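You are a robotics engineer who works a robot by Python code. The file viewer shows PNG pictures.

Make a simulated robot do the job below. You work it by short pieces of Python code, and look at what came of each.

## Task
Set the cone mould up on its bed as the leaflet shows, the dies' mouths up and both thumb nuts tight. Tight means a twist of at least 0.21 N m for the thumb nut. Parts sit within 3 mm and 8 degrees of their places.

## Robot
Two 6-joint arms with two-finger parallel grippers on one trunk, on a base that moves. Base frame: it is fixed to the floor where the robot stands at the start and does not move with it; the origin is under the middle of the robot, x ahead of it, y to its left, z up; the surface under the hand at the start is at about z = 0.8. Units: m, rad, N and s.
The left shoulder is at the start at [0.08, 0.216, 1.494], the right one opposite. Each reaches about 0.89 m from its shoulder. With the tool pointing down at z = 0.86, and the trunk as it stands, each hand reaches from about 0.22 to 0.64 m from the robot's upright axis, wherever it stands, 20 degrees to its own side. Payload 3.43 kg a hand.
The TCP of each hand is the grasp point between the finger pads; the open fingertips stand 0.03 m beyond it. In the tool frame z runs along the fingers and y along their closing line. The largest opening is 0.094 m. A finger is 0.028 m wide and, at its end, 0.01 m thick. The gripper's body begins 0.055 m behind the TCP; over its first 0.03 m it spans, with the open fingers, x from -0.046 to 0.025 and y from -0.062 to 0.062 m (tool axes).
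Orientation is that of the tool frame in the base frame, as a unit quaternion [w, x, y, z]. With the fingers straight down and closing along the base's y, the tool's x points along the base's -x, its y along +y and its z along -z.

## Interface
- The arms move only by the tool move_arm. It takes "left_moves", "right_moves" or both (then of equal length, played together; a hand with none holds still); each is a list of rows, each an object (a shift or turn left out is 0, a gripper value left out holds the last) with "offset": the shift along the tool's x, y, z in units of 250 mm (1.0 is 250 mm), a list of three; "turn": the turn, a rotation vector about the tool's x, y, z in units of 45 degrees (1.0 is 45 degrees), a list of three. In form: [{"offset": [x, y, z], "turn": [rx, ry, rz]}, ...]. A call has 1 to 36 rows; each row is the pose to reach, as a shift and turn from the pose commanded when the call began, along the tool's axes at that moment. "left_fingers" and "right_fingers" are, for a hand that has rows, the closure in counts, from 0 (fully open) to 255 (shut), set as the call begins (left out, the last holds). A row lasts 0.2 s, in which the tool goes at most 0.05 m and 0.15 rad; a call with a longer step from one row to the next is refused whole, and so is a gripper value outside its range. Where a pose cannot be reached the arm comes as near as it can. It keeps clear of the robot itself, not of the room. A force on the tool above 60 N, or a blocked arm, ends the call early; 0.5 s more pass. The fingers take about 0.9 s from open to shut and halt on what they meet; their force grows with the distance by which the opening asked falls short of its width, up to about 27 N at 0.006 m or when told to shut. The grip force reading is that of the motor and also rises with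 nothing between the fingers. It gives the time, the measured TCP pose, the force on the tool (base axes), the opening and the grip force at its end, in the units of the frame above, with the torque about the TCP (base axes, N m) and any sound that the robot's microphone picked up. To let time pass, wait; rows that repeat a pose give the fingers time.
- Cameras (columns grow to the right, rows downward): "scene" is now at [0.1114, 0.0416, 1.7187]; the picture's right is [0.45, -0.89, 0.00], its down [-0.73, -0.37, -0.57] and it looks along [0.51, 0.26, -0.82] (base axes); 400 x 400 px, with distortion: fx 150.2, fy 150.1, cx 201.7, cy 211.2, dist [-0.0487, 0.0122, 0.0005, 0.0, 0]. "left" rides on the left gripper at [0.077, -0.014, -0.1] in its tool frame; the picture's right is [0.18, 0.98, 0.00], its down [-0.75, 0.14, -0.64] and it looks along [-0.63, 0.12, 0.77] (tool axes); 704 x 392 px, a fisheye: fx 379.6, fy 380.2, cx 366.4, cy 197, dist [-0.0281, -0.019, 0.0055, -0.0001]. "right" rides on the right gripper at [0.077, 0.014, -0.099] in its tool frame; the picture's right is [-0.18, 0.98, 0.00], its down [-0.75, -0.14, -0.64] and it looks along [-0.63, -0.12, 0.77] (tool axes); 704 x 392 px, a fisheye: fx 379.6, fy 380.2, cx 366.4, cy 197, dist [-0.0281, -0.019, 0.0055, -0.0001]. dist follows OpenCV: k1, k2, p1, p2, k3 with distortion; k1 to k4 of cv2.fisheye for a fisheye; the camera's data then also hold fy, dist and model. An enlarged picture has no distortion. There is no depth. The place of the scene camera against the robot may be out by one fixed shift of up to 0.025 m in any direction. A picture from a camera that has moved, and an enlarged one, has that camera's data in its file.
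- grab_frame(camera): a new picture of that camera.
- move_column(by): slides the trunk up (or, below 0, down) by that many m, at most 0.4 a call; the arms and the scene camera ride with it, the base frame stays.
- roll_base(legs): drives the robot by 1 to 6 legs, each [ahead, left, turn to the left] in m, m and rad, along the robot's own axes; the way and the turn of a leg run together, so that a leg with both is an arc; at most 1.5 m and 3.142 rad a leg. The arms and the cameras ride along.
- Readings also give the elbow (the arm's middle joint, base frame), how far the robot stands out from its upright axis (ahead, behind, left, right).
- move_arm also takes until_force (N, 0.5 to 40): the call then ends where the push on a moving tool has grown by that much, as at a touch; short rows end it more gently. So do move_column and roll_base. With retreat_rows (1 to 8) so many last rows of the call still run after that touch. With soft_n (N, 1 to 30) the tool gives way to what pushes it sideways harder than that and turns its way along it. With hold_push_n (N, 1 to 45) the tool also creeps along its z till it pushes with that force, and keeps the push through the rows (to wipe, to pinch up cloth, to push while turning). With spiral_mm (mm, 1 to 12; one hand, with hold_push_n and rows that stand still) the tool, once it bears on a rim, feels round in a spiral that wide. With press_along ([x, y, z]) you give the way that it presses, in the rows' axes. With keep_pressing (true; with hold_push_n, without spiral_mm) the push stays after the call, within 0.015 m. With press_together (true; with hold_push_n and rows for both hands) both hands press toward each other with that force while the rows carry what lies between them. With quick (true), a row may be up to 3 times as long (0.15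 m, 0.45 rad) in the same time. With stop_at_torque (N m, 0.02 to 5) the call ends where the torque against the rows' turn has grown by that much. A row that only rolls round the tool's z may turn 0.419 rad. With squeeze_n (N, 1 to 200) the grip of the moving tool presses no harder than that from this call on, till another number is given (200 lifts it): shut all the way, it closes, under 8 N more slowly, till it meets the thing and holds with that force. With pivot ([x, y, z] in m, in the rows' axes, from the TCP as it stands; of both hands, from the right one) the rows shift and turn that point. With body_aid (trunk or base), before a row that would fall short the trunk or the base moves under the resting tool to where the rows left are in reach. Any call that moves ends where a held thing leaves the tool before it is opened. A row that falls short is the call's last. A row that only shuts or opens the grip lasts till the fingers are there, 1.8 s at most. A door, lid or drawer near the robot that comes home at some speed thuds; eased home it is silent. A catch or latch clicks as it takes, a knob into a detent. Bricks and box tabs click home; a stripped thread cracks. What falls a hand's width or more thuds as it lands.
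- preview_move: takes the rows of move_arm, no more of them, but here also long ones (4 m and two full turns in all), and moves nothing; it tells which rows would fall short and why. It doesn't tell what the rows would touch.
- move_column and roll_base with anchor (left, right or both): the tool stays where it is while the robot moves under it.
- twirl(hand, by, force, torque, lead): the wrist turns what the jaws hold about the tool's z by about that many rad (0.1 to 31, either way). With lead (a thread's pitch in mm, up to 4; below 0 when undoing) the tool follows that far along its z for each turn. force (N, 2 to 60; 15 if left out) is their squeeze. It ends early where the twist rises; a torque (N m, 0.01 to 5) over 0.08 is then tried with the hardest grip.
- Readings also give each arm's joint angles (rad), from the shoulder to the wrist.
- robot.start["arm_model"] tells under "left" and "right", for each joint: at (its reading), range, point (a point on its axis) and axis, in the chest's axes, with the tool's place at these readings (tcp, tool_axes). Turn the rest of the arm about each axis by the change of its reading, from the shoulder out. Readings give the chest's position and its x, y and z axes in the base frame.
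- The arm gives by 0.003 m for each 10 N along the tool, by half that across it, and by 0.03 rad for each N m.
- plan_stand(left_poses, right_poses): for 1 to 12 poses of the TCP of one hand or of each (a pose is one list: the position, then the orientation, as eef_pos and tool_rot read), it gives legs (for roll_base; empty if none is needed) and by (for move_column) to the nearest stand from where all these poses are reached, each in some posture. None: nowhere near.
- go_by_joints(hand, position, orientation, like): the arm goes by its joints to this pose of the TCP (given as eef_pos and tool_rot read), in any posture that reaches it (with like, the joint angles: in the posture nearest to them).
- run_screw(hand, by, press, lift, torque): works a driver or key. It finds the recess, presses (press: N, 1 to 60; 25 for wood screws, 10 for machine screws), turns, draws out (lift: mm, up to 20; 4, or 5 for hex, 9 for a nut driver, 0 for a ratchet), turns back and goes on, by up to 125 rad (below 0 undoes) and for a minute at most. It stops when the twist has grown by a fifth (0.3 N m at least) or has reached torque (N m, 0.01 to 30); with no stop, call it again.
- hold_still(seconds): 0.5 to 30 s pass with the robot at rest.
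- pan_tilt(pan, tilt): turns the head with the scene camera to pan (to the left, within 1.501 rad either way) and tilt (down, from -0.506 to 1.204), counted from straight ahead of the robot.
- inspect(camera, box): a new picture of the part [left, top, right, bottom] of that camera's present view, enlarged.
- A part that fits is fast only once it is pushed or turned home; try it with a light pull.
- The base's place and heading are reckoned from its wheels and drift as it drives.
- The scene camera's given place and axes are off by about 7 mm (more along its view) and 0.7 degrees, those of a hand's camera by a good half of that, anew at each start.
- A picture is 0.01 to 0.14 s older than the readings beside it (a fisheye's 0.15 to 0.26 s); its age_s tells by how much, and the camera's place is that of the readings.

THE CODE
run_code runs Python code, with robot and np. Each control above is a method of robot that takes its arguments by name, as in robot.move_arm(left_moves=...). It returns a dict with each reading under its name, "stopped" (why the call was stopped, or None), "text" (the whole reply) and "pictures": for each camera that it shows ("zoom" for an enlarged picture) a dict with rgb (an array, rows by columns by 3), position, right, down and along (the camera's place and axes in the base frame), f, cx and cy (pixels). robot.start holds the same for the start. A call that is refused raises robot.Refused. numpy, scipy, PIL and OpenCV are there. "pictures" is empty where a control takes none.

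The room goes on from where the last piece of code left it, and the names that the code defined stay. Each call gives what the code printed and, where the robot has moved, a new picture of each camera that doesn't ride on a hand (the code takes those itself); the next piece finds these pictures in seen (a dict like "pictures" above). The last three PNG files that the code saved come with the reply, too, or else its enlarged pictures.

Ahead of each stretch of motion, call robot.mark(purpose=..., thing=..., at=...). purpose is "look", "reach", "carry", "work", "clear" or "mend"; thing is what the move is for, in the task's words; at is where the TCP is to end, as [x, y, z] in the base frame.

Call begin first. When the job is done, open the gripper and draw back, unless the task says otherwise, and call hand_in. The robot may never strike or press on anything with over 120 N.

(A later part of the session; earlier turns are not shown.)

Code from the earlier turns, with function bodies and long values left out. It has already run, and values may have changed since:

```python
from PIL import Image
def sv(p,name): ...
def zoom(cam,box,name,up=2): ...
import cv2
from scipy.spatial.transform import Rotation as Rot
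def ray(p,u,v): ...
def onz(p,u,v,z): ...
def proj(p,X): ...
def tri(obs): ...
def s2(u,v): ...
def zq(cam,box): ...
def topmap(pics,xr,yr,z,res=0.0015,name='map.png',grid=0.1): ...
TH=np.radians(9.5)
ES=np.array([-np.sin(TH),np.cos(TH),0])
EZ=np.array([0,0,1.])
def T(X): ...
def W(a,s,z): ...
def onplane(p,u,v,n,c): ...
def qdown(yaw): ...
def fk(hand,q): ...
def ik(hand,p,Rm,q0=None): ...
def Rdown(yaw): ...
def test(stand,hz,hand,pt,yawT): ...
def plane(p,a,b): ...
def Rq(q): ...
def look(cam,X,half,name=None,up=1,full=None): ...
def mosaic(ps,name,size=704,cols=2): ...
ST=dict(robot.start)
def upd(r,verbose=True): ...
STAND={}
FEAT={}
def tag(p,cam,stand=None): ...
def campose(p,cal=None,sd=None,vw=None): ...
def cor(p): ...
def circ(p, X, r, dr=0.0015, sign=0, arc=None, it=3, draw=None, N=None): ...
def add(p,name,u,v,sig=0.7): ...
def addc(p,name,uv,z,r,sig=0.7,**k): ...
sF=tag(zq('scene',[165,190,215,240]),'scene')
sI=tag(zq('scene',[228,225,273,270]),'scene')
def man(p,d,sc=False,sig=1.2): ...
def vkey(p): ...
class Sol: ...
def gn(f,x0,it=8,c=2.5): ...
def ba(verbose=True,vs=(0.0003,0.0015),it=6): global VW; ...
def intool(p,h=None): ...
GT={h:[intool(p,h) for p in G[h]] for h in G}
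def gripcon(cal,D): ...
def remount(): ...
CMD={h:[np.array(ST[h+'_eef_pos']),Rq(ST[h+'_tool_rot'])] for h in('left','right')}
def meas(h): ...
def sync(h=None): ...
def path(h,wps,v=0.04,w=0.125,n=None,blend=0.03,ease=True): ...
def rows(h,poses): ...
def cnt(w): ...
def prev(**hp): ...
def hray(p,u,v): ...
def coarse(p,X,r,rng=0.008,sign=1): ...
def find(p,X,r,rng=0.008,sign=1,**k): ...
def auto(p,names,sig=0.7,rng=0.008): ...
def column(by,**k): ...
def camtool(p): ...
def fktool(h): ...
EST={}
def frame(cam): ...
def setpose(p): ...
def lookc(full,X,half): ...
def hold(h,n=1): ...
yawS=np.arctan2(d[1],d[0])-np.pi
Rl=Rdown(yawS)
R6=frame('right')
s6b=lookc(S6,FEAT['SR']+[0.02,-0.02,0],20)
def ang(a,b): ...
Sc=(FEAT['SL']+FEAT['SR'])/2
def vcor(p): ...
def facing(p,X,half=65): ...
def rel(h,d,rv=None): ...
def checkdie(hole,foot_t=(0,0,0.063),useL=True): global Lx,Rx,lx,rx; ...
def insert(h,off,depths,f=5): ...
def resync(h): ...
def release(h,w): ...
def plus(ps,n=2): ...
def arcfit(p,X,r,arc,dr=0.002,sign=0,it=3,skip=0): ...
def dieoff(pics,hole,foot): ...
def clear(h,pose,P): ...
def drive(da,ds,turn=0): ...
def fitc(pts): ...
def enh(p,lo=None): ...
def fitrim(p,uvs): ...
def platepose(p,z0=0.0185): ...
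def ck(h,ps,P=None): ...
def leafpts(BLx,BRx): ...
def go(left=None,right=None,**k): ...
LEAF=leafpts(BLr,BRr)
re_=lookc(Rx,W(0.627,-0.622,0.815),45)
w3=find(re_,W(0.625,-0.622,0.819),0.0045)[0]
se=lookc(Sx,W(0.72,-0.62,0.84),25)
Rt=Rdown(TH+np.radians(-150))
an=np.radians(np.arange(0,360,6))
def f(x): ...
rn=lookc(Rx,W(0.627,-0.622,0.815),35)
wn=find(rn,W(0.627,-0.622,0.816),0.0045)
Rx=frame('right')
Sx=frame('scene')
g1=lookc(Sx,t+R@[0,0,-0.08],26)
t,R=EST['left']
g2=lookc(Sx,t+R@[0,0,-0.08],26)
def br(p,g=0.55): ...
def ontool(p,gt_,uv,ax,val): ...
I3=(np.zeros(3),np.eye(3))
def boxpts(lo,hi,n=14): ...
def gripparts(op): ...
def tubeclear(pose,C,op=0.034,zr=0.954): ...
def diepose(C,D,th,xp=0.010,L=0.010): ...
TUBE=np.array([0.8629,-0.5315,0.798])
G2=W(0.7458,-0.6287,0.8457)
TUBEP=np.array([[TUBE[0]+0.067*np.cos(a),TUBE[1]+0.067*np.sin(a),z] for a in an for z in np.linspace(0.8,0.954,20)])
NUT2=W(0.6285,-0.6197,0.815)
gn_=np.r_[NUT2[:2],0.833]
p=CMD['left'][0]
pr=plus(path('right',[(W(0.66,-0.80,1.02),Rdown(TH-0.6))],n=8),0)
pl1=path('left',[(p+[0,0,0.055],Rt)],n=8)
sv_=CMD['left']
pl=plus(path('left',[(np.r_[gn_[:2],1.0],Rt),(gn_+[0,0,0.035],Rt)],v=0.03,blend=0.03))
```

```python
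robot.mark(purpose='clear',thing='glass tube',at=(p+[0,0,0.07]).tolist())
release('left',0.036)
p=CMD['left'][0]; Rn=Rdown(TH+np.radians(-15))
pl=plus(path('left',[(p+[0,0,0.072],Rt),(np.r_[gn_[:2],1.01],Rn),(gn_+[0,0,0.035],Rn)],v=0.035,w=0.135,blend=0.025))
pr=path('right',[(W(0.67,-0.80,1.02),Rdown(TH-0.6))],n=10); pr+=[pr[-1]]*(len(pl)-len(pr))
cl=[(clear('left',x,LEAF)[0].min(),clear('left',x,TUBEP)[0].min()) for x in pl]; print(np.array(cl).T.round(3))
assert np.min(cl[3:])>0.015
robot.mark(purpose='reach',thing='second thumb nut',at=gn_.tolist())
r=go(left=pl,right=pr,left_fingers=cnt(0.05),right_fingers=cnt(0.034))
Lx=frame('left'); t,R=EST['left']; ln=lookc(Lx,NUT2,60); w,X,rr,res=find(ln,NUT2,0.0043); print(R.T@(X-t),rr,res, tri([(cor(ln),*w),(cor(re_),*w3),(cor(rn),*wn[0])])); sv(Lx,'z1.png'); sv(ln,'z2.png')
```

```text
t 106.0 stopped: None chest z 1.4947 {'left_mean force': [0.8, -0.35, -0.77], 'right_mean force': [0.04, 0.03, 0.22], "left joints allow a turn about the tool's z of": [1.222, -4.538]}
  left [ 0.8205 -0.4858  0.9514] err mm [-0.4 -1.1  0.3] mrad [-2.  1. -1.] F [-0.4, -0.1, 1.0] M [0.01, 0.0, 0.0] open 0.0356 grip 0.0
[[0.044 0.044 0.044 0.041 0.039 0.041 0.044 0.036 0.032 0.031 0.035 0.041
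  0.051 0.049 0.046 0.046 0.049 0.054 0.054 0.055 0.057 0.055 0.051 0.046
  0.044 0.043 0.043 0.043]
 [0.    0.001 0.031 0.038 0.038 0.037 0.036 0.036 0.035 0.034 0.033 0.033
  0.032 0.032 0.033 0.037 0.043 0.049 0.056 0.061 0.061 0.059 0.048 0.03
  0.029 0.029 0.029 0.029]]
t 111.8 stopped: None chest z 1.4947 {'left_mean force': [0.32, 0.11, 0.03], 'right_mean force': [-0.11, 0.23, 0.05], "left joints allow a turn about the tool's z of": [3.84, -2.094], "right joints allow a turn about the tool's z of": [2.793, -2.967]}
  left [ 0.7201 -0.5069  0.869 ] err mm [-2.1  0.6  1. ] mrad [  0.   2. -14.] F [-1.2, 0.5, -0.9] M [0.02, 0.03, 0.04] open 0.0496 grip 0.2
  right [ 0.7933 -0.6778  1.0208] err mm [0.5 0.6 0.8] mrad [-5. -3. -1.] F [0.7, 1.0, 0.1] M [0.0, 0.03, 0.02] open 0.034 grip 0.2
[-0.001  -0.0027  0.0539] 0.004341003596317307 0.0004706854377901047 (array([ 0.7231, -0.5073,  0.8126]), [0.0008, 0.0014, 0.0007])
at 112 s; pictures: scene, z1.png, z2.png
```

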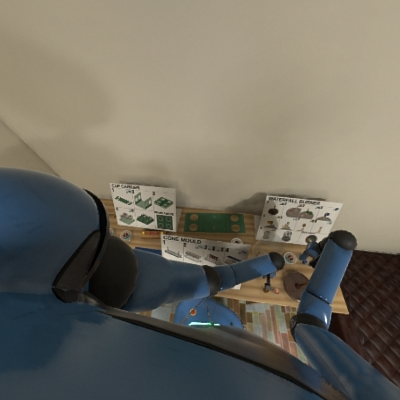

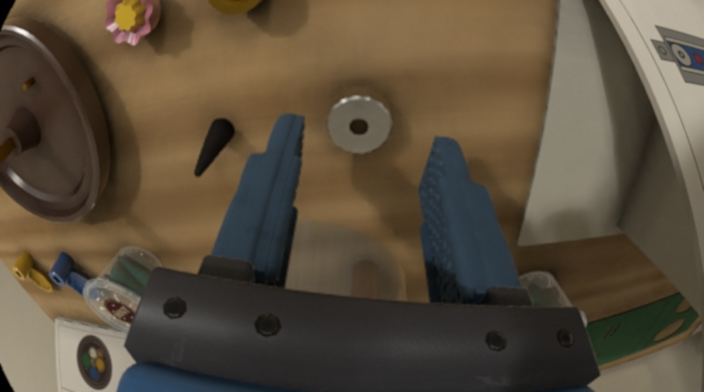

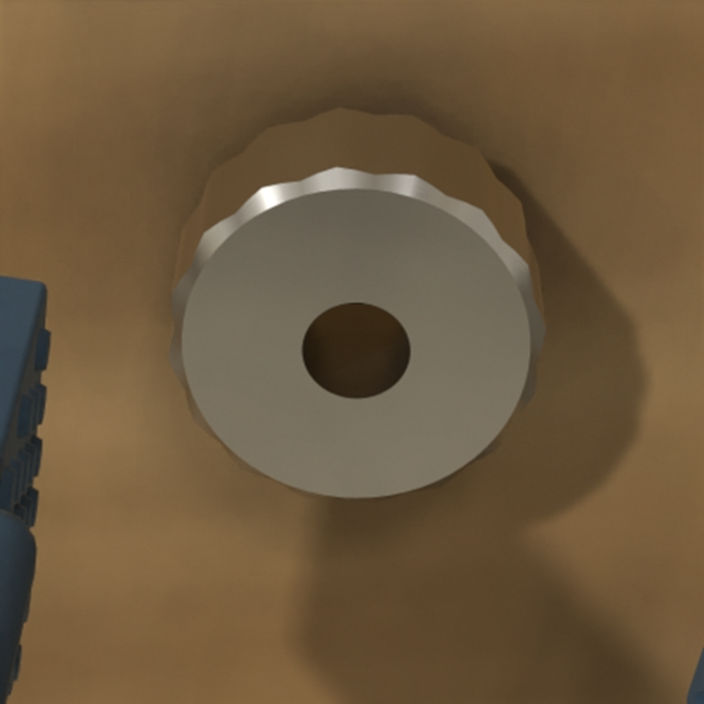

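```python
X=onz(cor(ln),*w,0.8135); CMD['left']=list(EST['left'])
r=go(left=plus(path('left',[(np.r_[X[:2],0.832],Rn)],v=0.02)))
Lx=frame('left'); t,R=EST['left']; ln2=lookc(Lx,X,65); w2,X2,rr,res=find(ln2,X,0.0044); print(R.T@(X2-t),rr,tri([(cor(ln),*w),(cor(ln2),*w2)]))
print('top radius',circ(ln,X,0.0141,sign=-1,arc=(-80,80))[2],circ(ln2,X2,0.0141,sign=-1,arc=(-80,80))[2],find(ln,X,0.0044)[2])
d=X2-t; d[2]=0; CMD['left']=list(EST['left']); assert np.linalg.norm(d)<0.005
r=go(left=[rel('left',d)]*5,left_fingers=255,gain=0.1)
assert 0.026<r['left_opening']<0.033
p=CMD['left'][0]
pl=plus(path('left',[(np.r_[p[:2],0.90],Rn),(W(0.55,-0.60,0.985),Rdown(TH+np.radians(-45))),(W(0.555,-0.29,1.0),Rl)],v=0.04,blend=0.035),1)
print(np.array([(clear('left',x,LEAF)[0].min(),clear('left',x,TUBEP)[0].min()) for x in pl]).T.round(3)); print(ck('left',pl))
gd,Rd=diepose(TUBE,G2,18); print(T(gd)); resync('right')
pr=plus(path('right',[(np.r_[gd[:2],1.005],Rd)],n=8)); print(ck('right',pr+[(gd,Rd)])); print(clear('right',(gd,Rd),LEAF),clear('right',pr[-1],LEAF),[min(tubeclear(x,TUBE).values()) for x in pr])
```

```text
t 113.1 stopped: None chest z 1.4947 {'left_mean force': [-0.49, -0.26, 0.17], 'right_mean force': [0.25, 0.19, -0.12], "left joints allow a turn about the tool's z of": [3.84, -2.094]}
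  left [ 0.7245 -0.5078  0.8321] err mm [ 2.8 -0.3  0.1] mrad [-8. -2.  4.] F [0.5, -1.0, 0.2] M [-0.02, 0.01, 0.02] open 0.0496 grip 0.1
[ 0.0025 -0.0005  0.0192] 0.004394497749539514 (array([ 0.721 , -0.5075,  0.8148]), [0.0, 0.0])
top radius 0.014129893966855347 0.01416624058592952 0.004383953281620397
t 114.2 stopped: None chest z 1.4947 {'left_mean force': [-0.74, -0.03, 0.86], 'right_mean force': [0.11, -0.19, 0.01], "left joints allow a turn about the tool's z of": [3.84, -2.094]}
  left [ 0.7215 -0.5057  0.8331] err mm [-0.4  1.8  0.4] mrad [1. 1. 0.] F [-2.1, 0.3, 0.9] M [-0.02, 0.0, 0.04] open 0.0285 grip 27.1
[[0.043 0.043 0.046 0.049 0.048 0.055 0.06  0.046 0.037 0.038 0.038 0.04
  0.041 0.043 0.045 0.046 0.046]
 [0.03  0.03  0.037 0.059 0.082 0.104 0.124 0.141 0.158 0.179 0.202 0.228
  0.256 0.285 0.308 0.316 0.316]]
every row is in reach
[ 0.7525 -0.6431  0.8621]
every row is in reach
(array([0.1507, 0.144 , 0.1621, 0.0673, 0.117 ]), np.float64(9.079243276012186e-12)) (array([0.1207, 0.1542, 0.1222, 0.0762, 0.1562]), np.float64(3.5046366236737956e-12)) [np.float64(69.4), np.float64(50.7), np.float64(32.3), np.float64(27.1), np.float64(23.5), np.float64(23.1), np.float64(27.1), np.float64(26.5), np.float64(26.5), np.float64(26.5)]
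at 114 s; pictures: scene, 349_zoom.png
```

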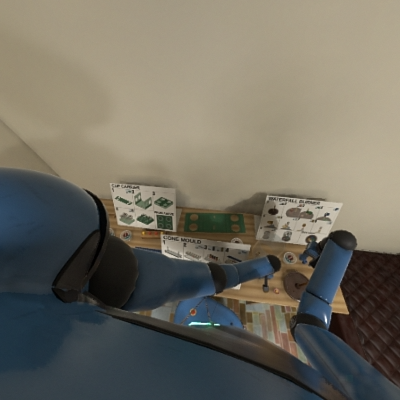

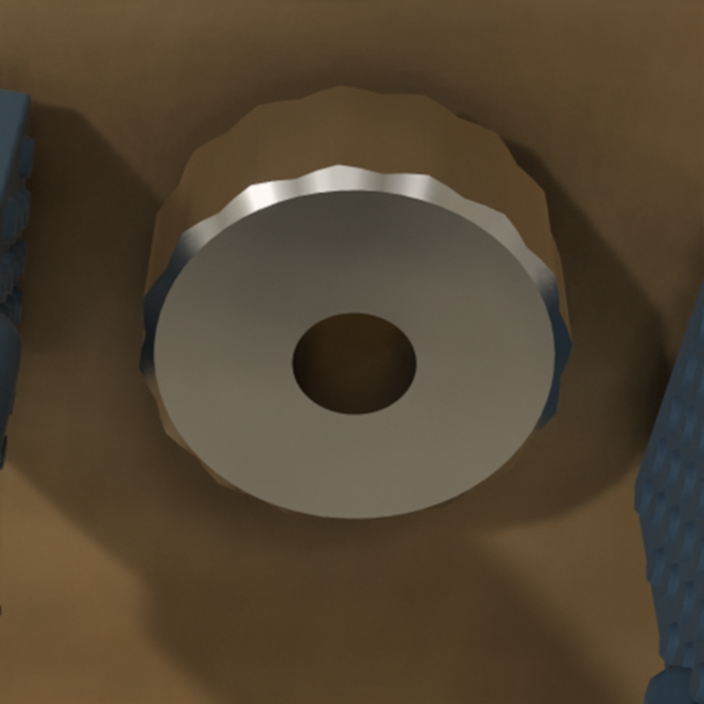

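```python
robot.mark(purpose='reach',thing='second brass die, inside the glass tube',at=gd.tolist())
pl=pl+[pl[-1]]; pr2=hold('right',len(pl)-len(pr))+pr
r=go(left=pl,right=pr2)
Rx=frame('right');Lx=frame('left');Sx=frame('scene'); Image.fromarray(np.hstack([Lx['rgb'],Rx['rgb']])).save('z1.png'); print(EST['right'][0])
rt=setpose(tag(zq('right',[160,0,550,390]),'right')); im=enh(rt)
def drawtube(p,im):
    for z in (0.798,0.953):
        for w in proj(cor(p),np.stack([TUBE[0]+0.066*np.cos(an),TUBE[1]+0.066*np.sin(an),z+0*an],1)): cv2.circle(im,(int(round(w[0])),int(round(w[1]))),0,(0,255,0),-1)
    return im
mosaic([drawtube(rt,im)],'z2.png',1408,cols=1)
st=lookc(Sx,W(0.75,-0.66,0.90),34); mosaic([enh(st)],'z3.png',800,cols=1)
```

```text
t 117.9 stopped: None chest z 1.4947 {'left_mean force': [0.24, 0.34, -0.42], 'right_mean force': [-0.2, -0.01, -0.37], "left joints allow a turn about the tool's z of": [2.094, -3.84], "right joints allow a turn about the tool's z of": [1.92, -3.84]}
  left [ 0.5947 -0.1956  1.    ] err mm [-0.6 -1.2  0. ] mrad [3. 0. 2.] F [-0.4, 0.4, 0.0] M [0.0, 0.0, -0.03] open 0.0285 grip 27.1
  right [ 0.8487 -0.5091  1.0047] err mm [ 0.4  1.  -0.3] mrad [-1.  7.  1.] F [-0.8, 1.0, -0.3] M [0.01, 0.0, 0.01] open 0.034 grip 0.1
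[ 0.8486 -0.5081  1.0049]
at 118 s; pictures: scene, z1.png, z2.png, z3.png
```

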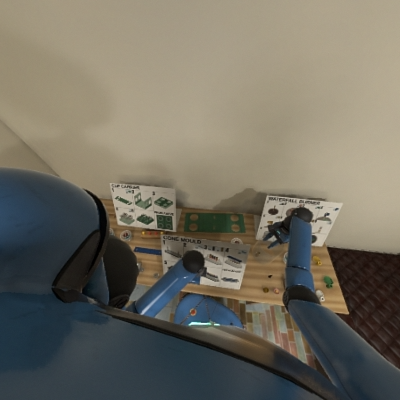

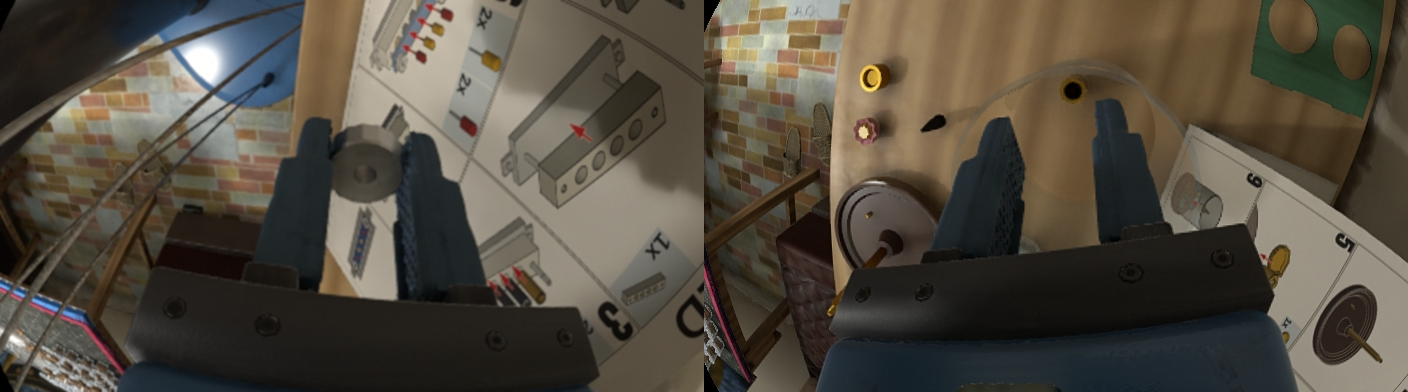

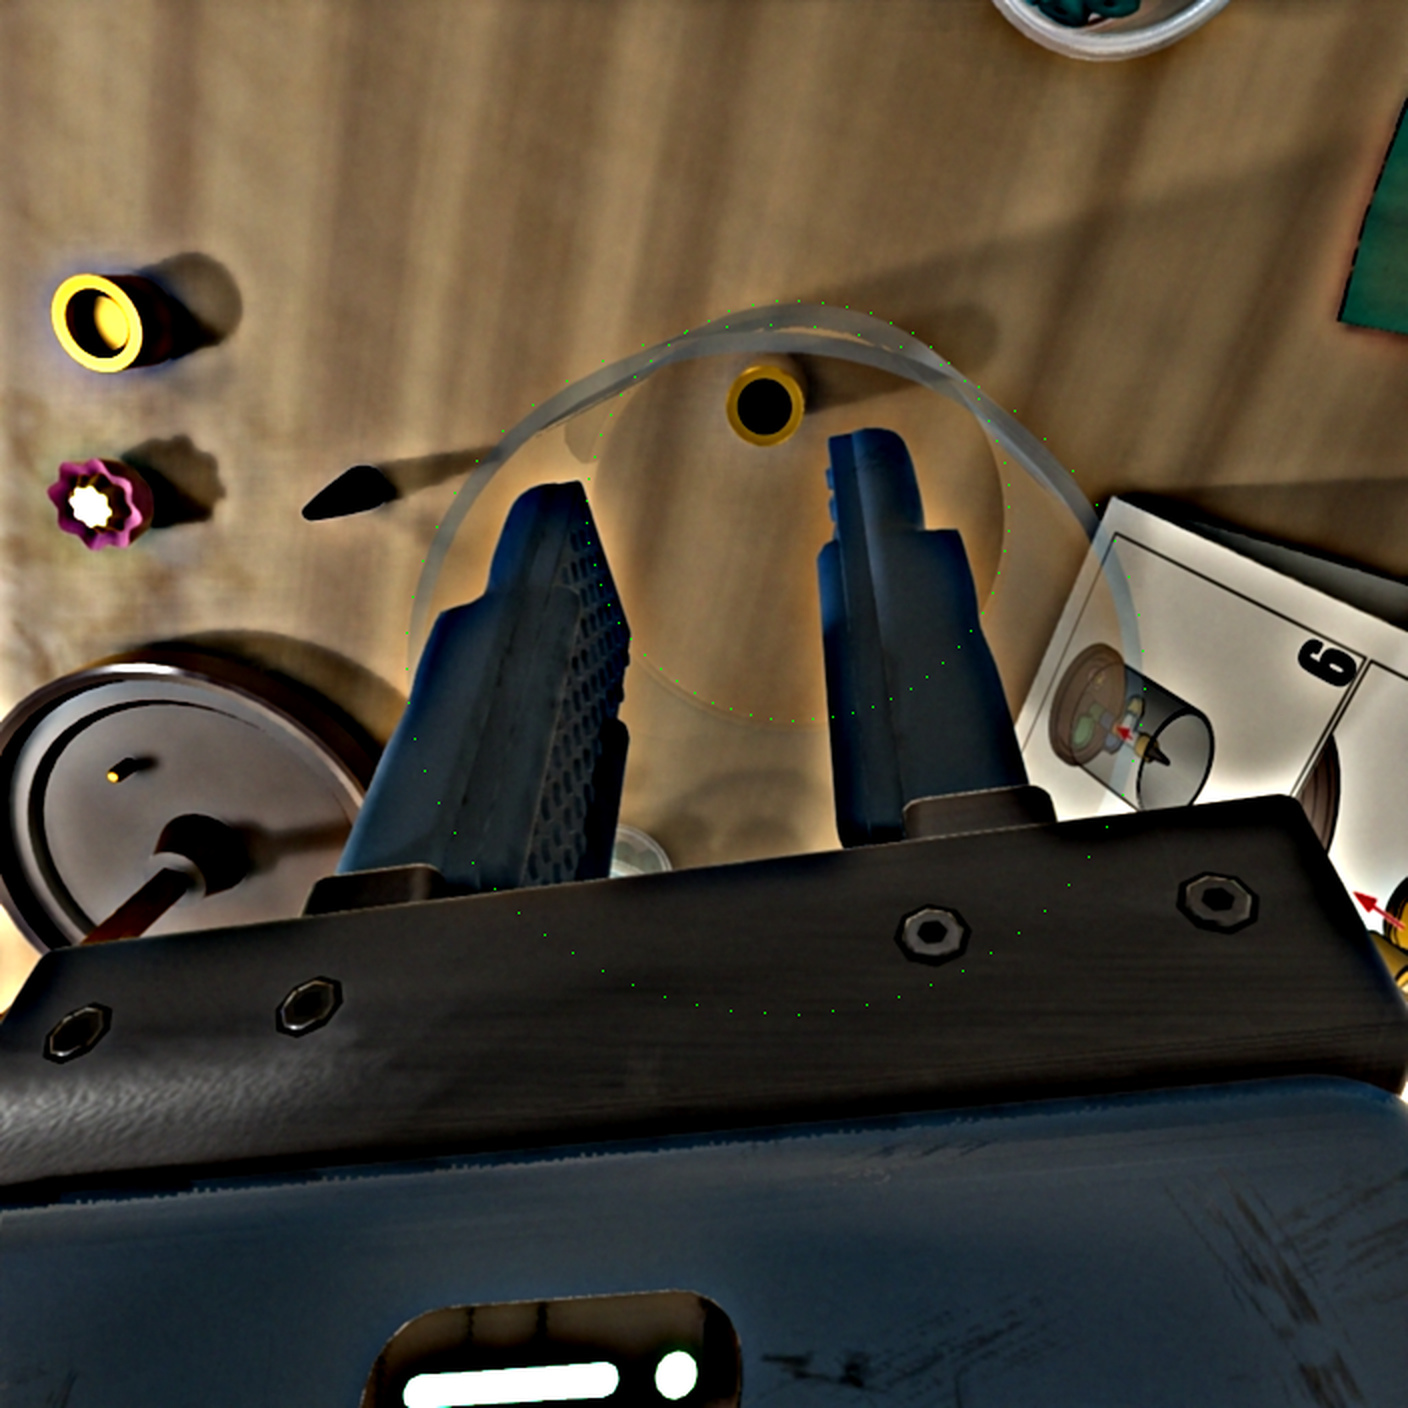

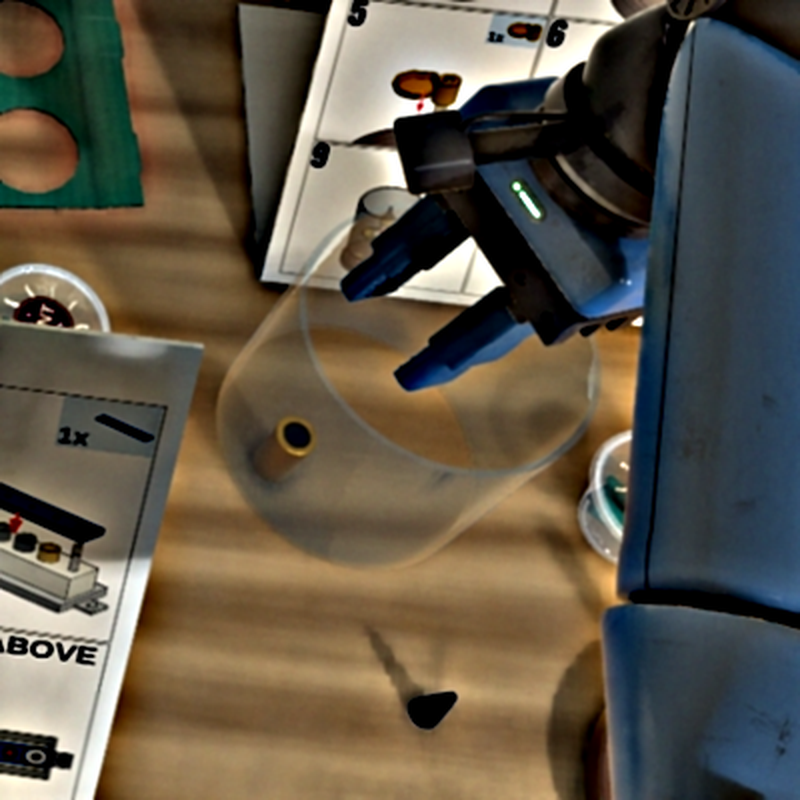

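```python
P=np.array([onz(cor(rt),*s2(*uv),0.953) for uv in [(415,650),(430,575),(460,505),(520,430),(600,385),(700,347),(800,340),(900,365),(1000,432),(1075,505),(1110,570),(1133,660),(1132,740),(1115,800)]]); cr,e=fitc(P); print(cr,e,TUBE)
rg=lookc(Rx,G2,30); w,Xd,rr,res=find(rg,G2,0.0069); print(Xd,G2,rr,np.linalg.norm(Xd[:2]-cr[:2]))
TUBE=np.r_[cr[:2],0.798]; G2=Xd; gd,Rd=diepose(TUBE,G2,18); print(gd,tubeclear((gd,Rd),TUBE))
CMD['right']=list(EST['right'])
pr=plus(path('right',[(np.r_[gd[:2],0.995],Rd),(np.r_[gd[:2],0.886],Rd)],v=0.005,blend=0,ease=False))
print(min(min(tubeclear(x,TUBE).values()) for x in pr))
r=go(right=pr,until_force=4)
Rx=frame('right'); t,R=EST['right']; print(t); rg=lookc(Rx,G2,60); w,Xd,rr,res=find(rg,G2,0.0069); print(Xd,rr); Sx=frame('scene')
mosaic([rg,enh(lookc(Sx,W(0.75,-0.66,0.90),34))],'z1.png'); sv(Rx,'z2.png')
```

```text
[ 0.8633 -0.5331  0.0648] 0.0011075433257002054 [ 0.8629 -0.5315  0.798 ]
[ 0.8397 -0.4967  0.8457] [ 0.8393 -0.497   0.8457] 0.0069378172676796334 0.043382155081908014
[ 0.8483 -0.51    0.8621] {'rail': np.float64(2.6), 'house': np.float64(5.3), 'motor': np.float64(9.9), 'flange': np.float64(15.9), 'tips': np.float64(2.8), 'fing': np.float64(3.4), 'cam': np.float64(7.5)}
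2.6
t 123.5 stopped: None chest z 1.4947 {'left_mean force': [0.17, 0.05, -0.63], 'right_mean force': [-0.05, -0.17, -0.12], "right joints allow a turn about the tool's z of": [2.094, -3.84]}
  right [ 0.8467 -0.5129  0.8867] err mm [-1.6 -2.9  0.7] mrad [ 1. -2.  6.] F [-0.4, 0.1, -0.3] M [-0.02, -0.02, 0.0] open 0.034 grip 0.1
[ 0.8475 -0.5122  0.8872]
[ 0.8391 -0.4971  0.8457] 0.006986792267196603
at 124 s; pictures: scene, z1.png, z2.png
```

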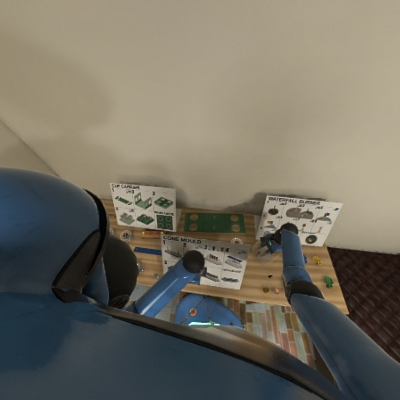

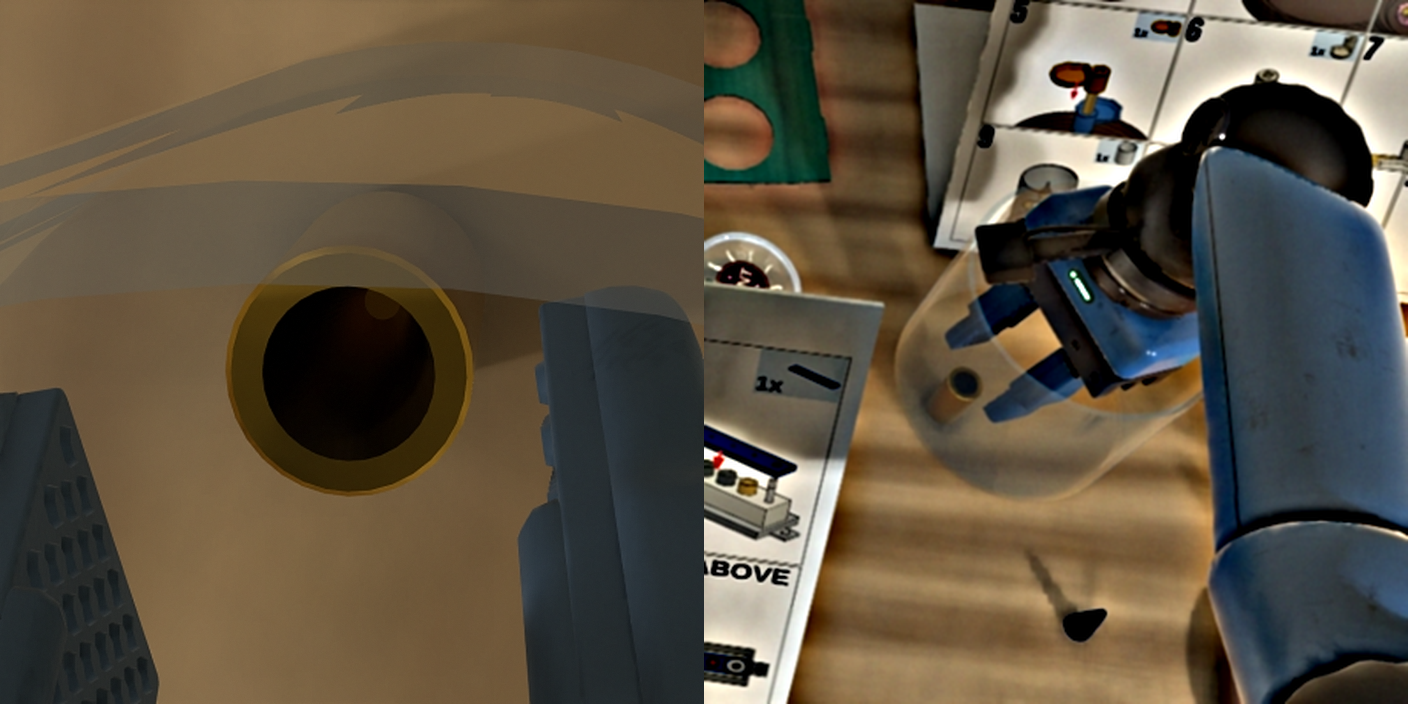

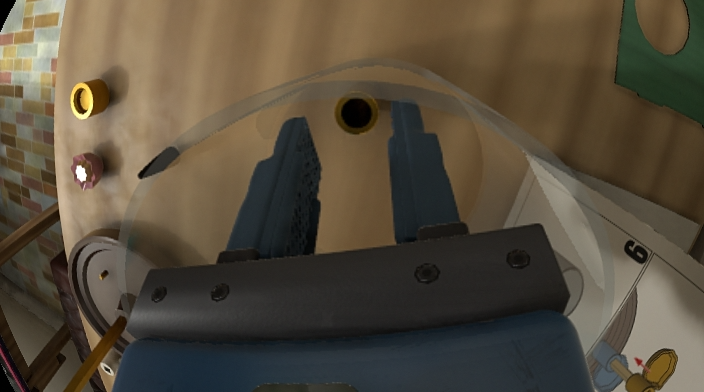

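```python
CMD['right']=list(EST['right']); dxy=(gd+Xd-G2-t); print(dxy)
r=go(right=plus([rel('right',[dxy[0],dxy[1],-d*1e-3]) for d in (3,7,11,15,18,21,23.5,25.7)]),until_force=4)
Rx=frame('right'); t,R=EST['right']; print(t); rg=lookc(Rx,G2,70); w,Xd,rr,res=find(rg,G2,0.0069); print(Xd,rr,R.T@(Xd-t)); Sx=frame('scene')
mosaic([rg,enh(lookc(Sx,G2+[0,0,0.01],18))],'z1.png')
```

```text
[ 0.0003  0.0018 -0.0251]
t 125.7 stopped: None chest z 1.4947 {'left_mean force': [0.2, -0.19, -0.39], 'right_mean force': [0.2, 0.19, 0.15], "right joints allow a turn about the tool's z of": [2.094, -3.84]}
  right [ 0.8475 -0.5086  0.8625] err mm [-0.3  1.7  1. ] mrad [-2.  0.  2.] F [0.2, -0.8, -0.6] M [0.01, -0.01, -0.02] open 0.034 grip 0.1
[ 0.8475 -0.5085  0.8627]
[ 0.8386 -0.4974  0.8457] 0.006988337840842333 [ 0.0081 -0.0014  0.0206]
at 126 s; pictures: scene, z1.png
```

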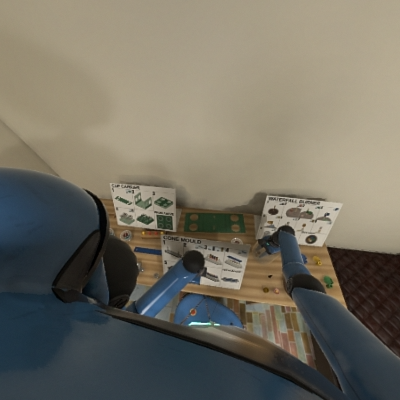

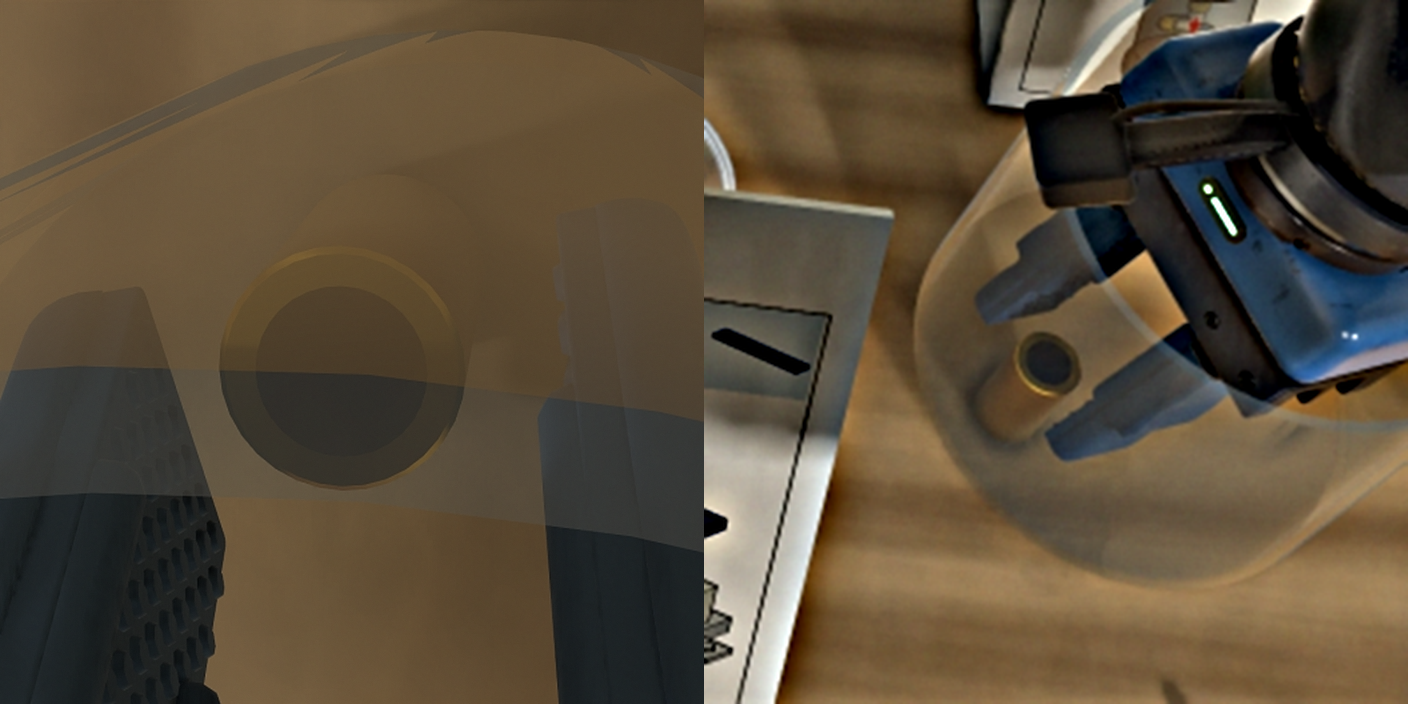

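```python
CMD['right']=list(EST['right'])
r=go(right=[rel('right',R@[0,-0.0012,0]+[0,0,-0.001])]*5,right_fingers=255,gain=0.1)
assert 0.016<r['right_opening']<0.0205
Rx=frame('right'); tg,Rg=EST['right']; DTOP=Rg.T@(Xd-tg); DTOP[1]=0; DAX=Rg.T@(-EZ); print(DTOP,DAX)
robot.mark(purpose='carry',thing='second brass die',at=[*FEAT['D3'][:2].tolist(),0.875])
u=np.r_[(TUBE-G2)[:2],0]; u/=np.linalg.norm(u); p=CMD['right'][0]
pr=plus(path('right',[(p+0.002*u+[0,0,0.02],None),(p+0.008*u+[0,0,0.06],None),(np.r_[(p+0.008*u)[:2],1.035],None)],v=0.012,blend=0.01),1)
print([float(min(tubeclear(x,TUBE,0.02).values())) for x in pr])
r=go(right=pr)
Rx=frame('right');Sx=frame('scene'); t,R=EST['right']; rg=lookc(Rx,t+R@DTOP,70); print(R.T@(find(rg,t+R@DTOP,0.0069)[1]-t))
mosaic([rg,lookc(Sx,W(0.75,-0.66,0.93),34)],'z1.png')
```

```text
t 126.8 stopped: None chest z 1.4947 {'left_mean force': [0.05, 0.08, -0.72], 'right_mean force': [0.43, 0.07, 0.93], "right joints allow a turn about the tool's z of": [2.094, -3.84]}
  right [ 0.8471 -0.5112  0.8621] err mm [ 0.6 -2.1  0.4] mrad [-2. -2.  1.] F [0.4, 0.3, 1.8] M [0.02, -0.02, -0.02] open 0.0186 grip 27.3
[0.0091 0.     0.02  ] [-0.3068 -0.0047  0.9518]
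[0.9, 1.4, 2.2, 3.8, 9.5, 10.9, 11.4, 11.4, 11.4, 11.4, 11.4, 15.4, 24.7, 35.4, 46.3, 54.4, 57.1, 57.1]
t 130.5 stopped: None chest z 1.4947 {"right joints allow a turn about the tool's z of": [1.92, -4.014]}
  right [ 0.8514 -0.5164  1.0333] err mm [ 0.4 -0.4 -1.7] mrad [-1. -0.  1.] F [0.2, -0.4, -1.7] M [-0.01, -0.03, -0.04] open 0.0186 grip 27.6
[ 0.0092 -0.0004  0.02  ]
at 131 s; pictures: scene, z1.png
```

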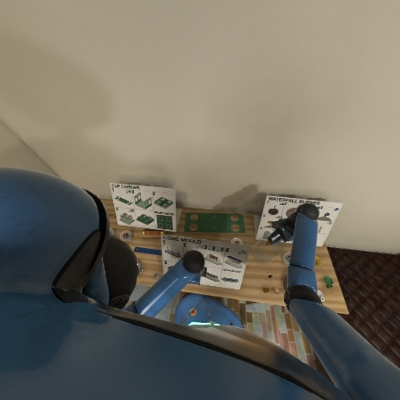

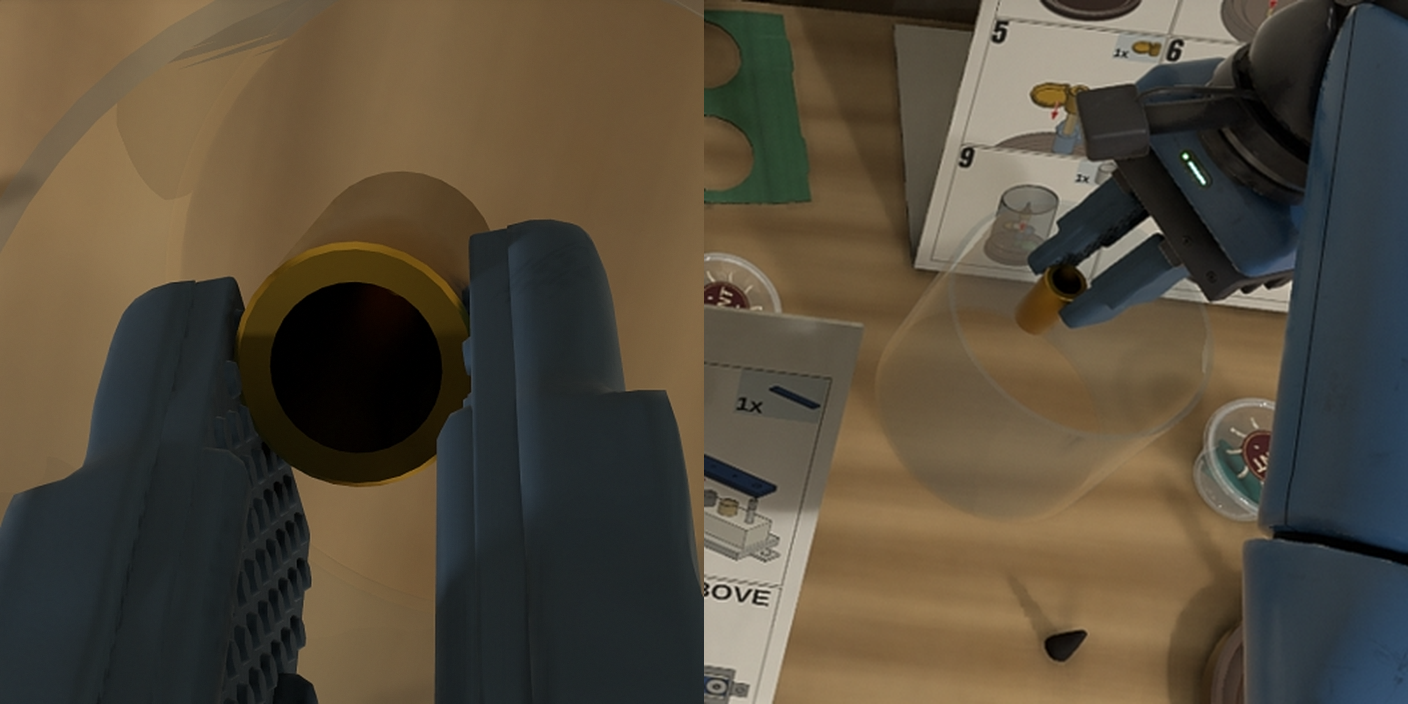

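```python
CMD['right']=list(EST['right'])
def Rdie(yaw):
    x=np.array([1.,0,0]); x=x-(x@DAX)*DAX; x/=np.linalg.norm(x); B=np.array([x,np.cross(DAX,x),DAX]).T
    return Rdown(yaw)@B.T
Rd3=Rdie(yawS); p=CMD['right'][0]
pr=path('right',[(W(0.66,-0.645,1.03),Rd3),(W(0.55,-0.62,0.995),Rd3)],v=0.035,blend=0.02)
print([round(float(clear('right',x,LEAF)[0].min()),3) for x in pr])
r=go(right=pr); assert r['right_opening']>0.016
frame('right');frame('left')
sw=[min(clear(h,EST[h],LEAF-W(0.005*f,0.60*f,0))[0].min() for f in np.linspace(0,1,25)) for h in('left','right')]; print('swept clearance',sw,T(EST['left'][0]),T(EST['right'][0]))
assert min(sw)>0.035
r=drive(0.005,0.60)
```

```text
[0.098, 0.093, 0.089, 0.088, 0.087, 0.088, 0.084, 0.086, 0.087]
Traceback (most recent call last):
  File "code88", line 9, in <module>
    r=go(right=pr); assert r['right_opening']>0.016
  File "code70", line 6, in go
    assert 'every row is in reach' in pv, pv['text']
           ^^^^^^^^^^^^^^^^^^^^^^^^^^^^^
AssertionError: right hand would fall short: row 3 (row 3: joint 5 at its end (1 is at the shoulder); short by 0.028 m and 0.122 rad; another posture of the arm reaches the last pose; with body_aid the robot looks for a place from which the rows are in reach)
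at 131 s; pictures: scene
```

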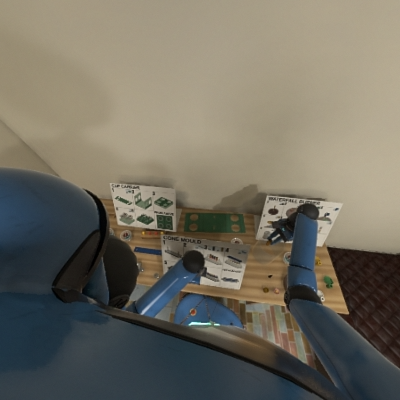

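```python
CUR=4; STAND[3]=np.zeros(3)
Sx=frame('scene');Lx=frame('left');Rx=frame('right'); Image.fromarray(np.hstack([Lx['rgb'],Rx['rgb']])).save('z1.png')
s1_=lookc(Sx,Sc+[0,0,-0.03],24); s2_=lookc(Sx,W(0.66,-0.25,0.85),62)
print(find(s1_,FEAT['D3'],0.0104,rng=0.015)[1:],FEAT['D3']); print(find(s1_,FEAT['D0']+[0,0,0.016],0.0069,rng=0.015)[1:],FEAT['D0'])
mosaic([s1_['dbg'],s2_],'z2.png',800)
```

```text
(array([0.5593, 0.1861, 0.8422]), np.float64(0.010213586999124712), 0.30610556217164786) [0.5613 0.1963 0.8422]
(array([0.5519, 0.2701, 0.8583]), np.float64(0.006898696663928819), 0.15808283440367066) [0.5484 0.2854 0.8423]
at 131 s; pictures: z1.png, z2.png
```

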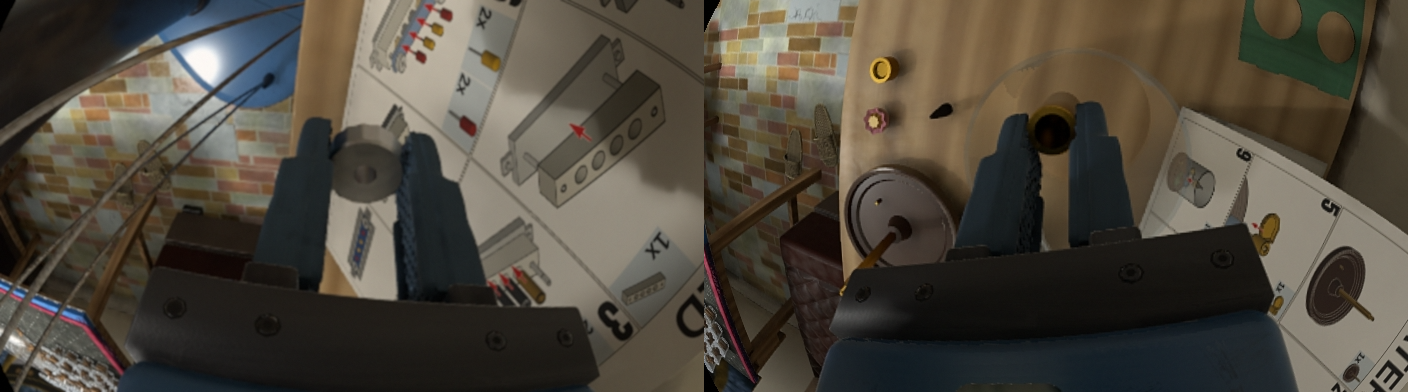

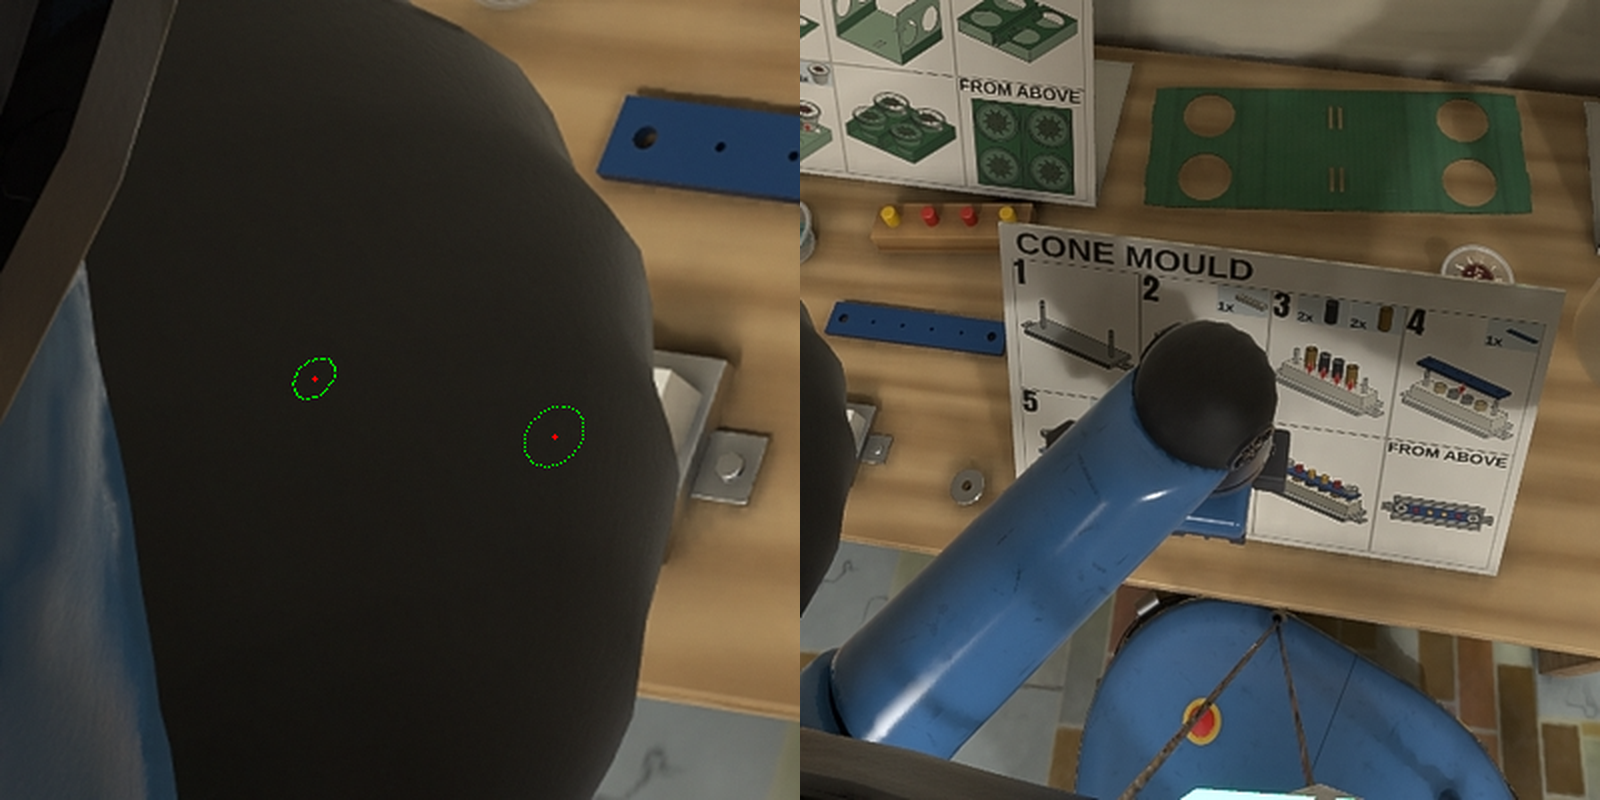

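```python
CUR=3; print(ST['right_joint angles'])
Rb_=Rot.from_rotvec(-ES*np.radians(7)).as_matrix()
pr=path('right',[(W(0.70,-0.645,1.03),Rb_@Rd3),(W(0.64,-0.635,1.015),Rb_@Rd3),(W(0.55,-0.62,0.99),Rd3)],v=0.035,blend=0.02)
print([round(float(clear('right',x,LEAF)[0].min()),3) for x in pr]); print([T(x[0]+x[1]@(DTOP+0.048*DAX)).round(3).tolist() for x in pr])
r=go(right=pr); assert r['right_opening']>0.016
frame('right');frame('left')
sw=[min(clear(h,EST[h],LEAF-W(0.005*f,0.60*f,0))[0].min() for f in np.linspace(0,1,25)) for h in('left','right')]; print('swept clearance',sw,T(EST['left'][0]),T(EST['right'][0]))
assert min(sw)>0.035
r=drive(0.005,0.60); CUR=4
```

```text
[-0.129, 0.454, 0.0, 1.368, 0.274, -1.998, 1.011]
[0.099, 0.095, 0.092, 0.09, 0.087, 0.082, 0.084, 0.084, 0.082, 0.084, 0.086]
[[0.745, -0.635, 0.969], [0.738, -0.634, 0.968], [0.728, -0.632, 0.967], [0.718, -0.631, 0.967], [0.706, -0.63, 0.965], [0.678, -0.625, 0.959], [0.648, -0.62, 0.951], [0.616, -0.615, 0.943], [0.583, -0.61, 0.934], [0.559, -0.606, 0.928], [0.55, -0.605, 0.926]]
t 133.1 stopped: None chest z 1.4954 {"right joints allow a turn about the tool's z of": [1.571, -4.363]}
  right [ 0.6429 -0.5215  0.9935] err mm [-1.9 -0.8  3.5] mrad [-2. -1. -3.] F [-0.8, 1.4, -1.5] M [0.03, 0.02, 0.01] open 0.0186 grip 27.1
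swept clearance [np.float64(0.04733149459447477), np.float64(0.04048852524276398)] [ 0.5532 -0.2904  1.0002] [ 0.5496 -0.6205  0.9936]
t 137.7 stopped: None
  left [0.5029, 0.379, 0.9979] T [0.5586 0.2908 0.9979] F [0.0, -0.4, -0.3] M [0.0, -0.01, 0.02] open 0.0285 grip 26.9
  right [0.5496, 0.0524, 0.993] T [ 0.5507 -0.039   0.993 ] F [-0.1, -0.9, -1.3] M [0.02, -0.05, 0.0] open 0.0186 grip 27.4
[0.2895 0.2247 1.4947] [0.2485, 0.2701, -0.205]
at 138 s; pictures: scene
```

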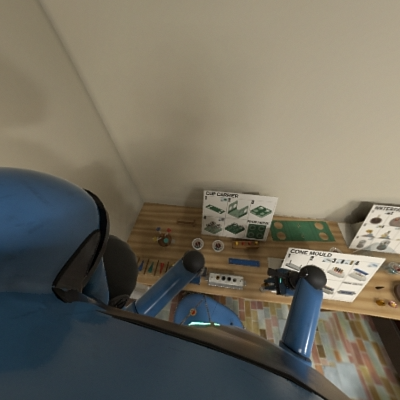

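```python
Sx=frame('scene');Lx=frame('left');Rx=frame('right'); Image.fromarray(np.hstack([Lx['rgb'],Rx['rgb']])).save('z1.png')
s1_=lookc(Sx,Sc+[0,0,-0.03],24); s2_=lookc(Sx,W(0.66,-0.25,0.85),62)
X3=find(s1_,FEAT['D3'],0.0104,rng=0.015); X0=find(s1_,FEAT['D0']+[0,0,0.016],0.0069,rng=0.015); print(X3[1]-FEAT['D3'],X3[2:],X0[1]-FEAT['D0'],X0[2:])
mosaic([s1_['dbg'],s2_],'z2.png',800)
```

```text
[ 0.0005 -0.0066  0.    ] (np.float64(0.010381280010388665), 0.0207482792929101) [ 0.0006 -0.0065  0.016 ] (np.float64(0.006810270789630196), 0.02011107086662047)
at 138 s; pictures: z1.png, z2.png
```

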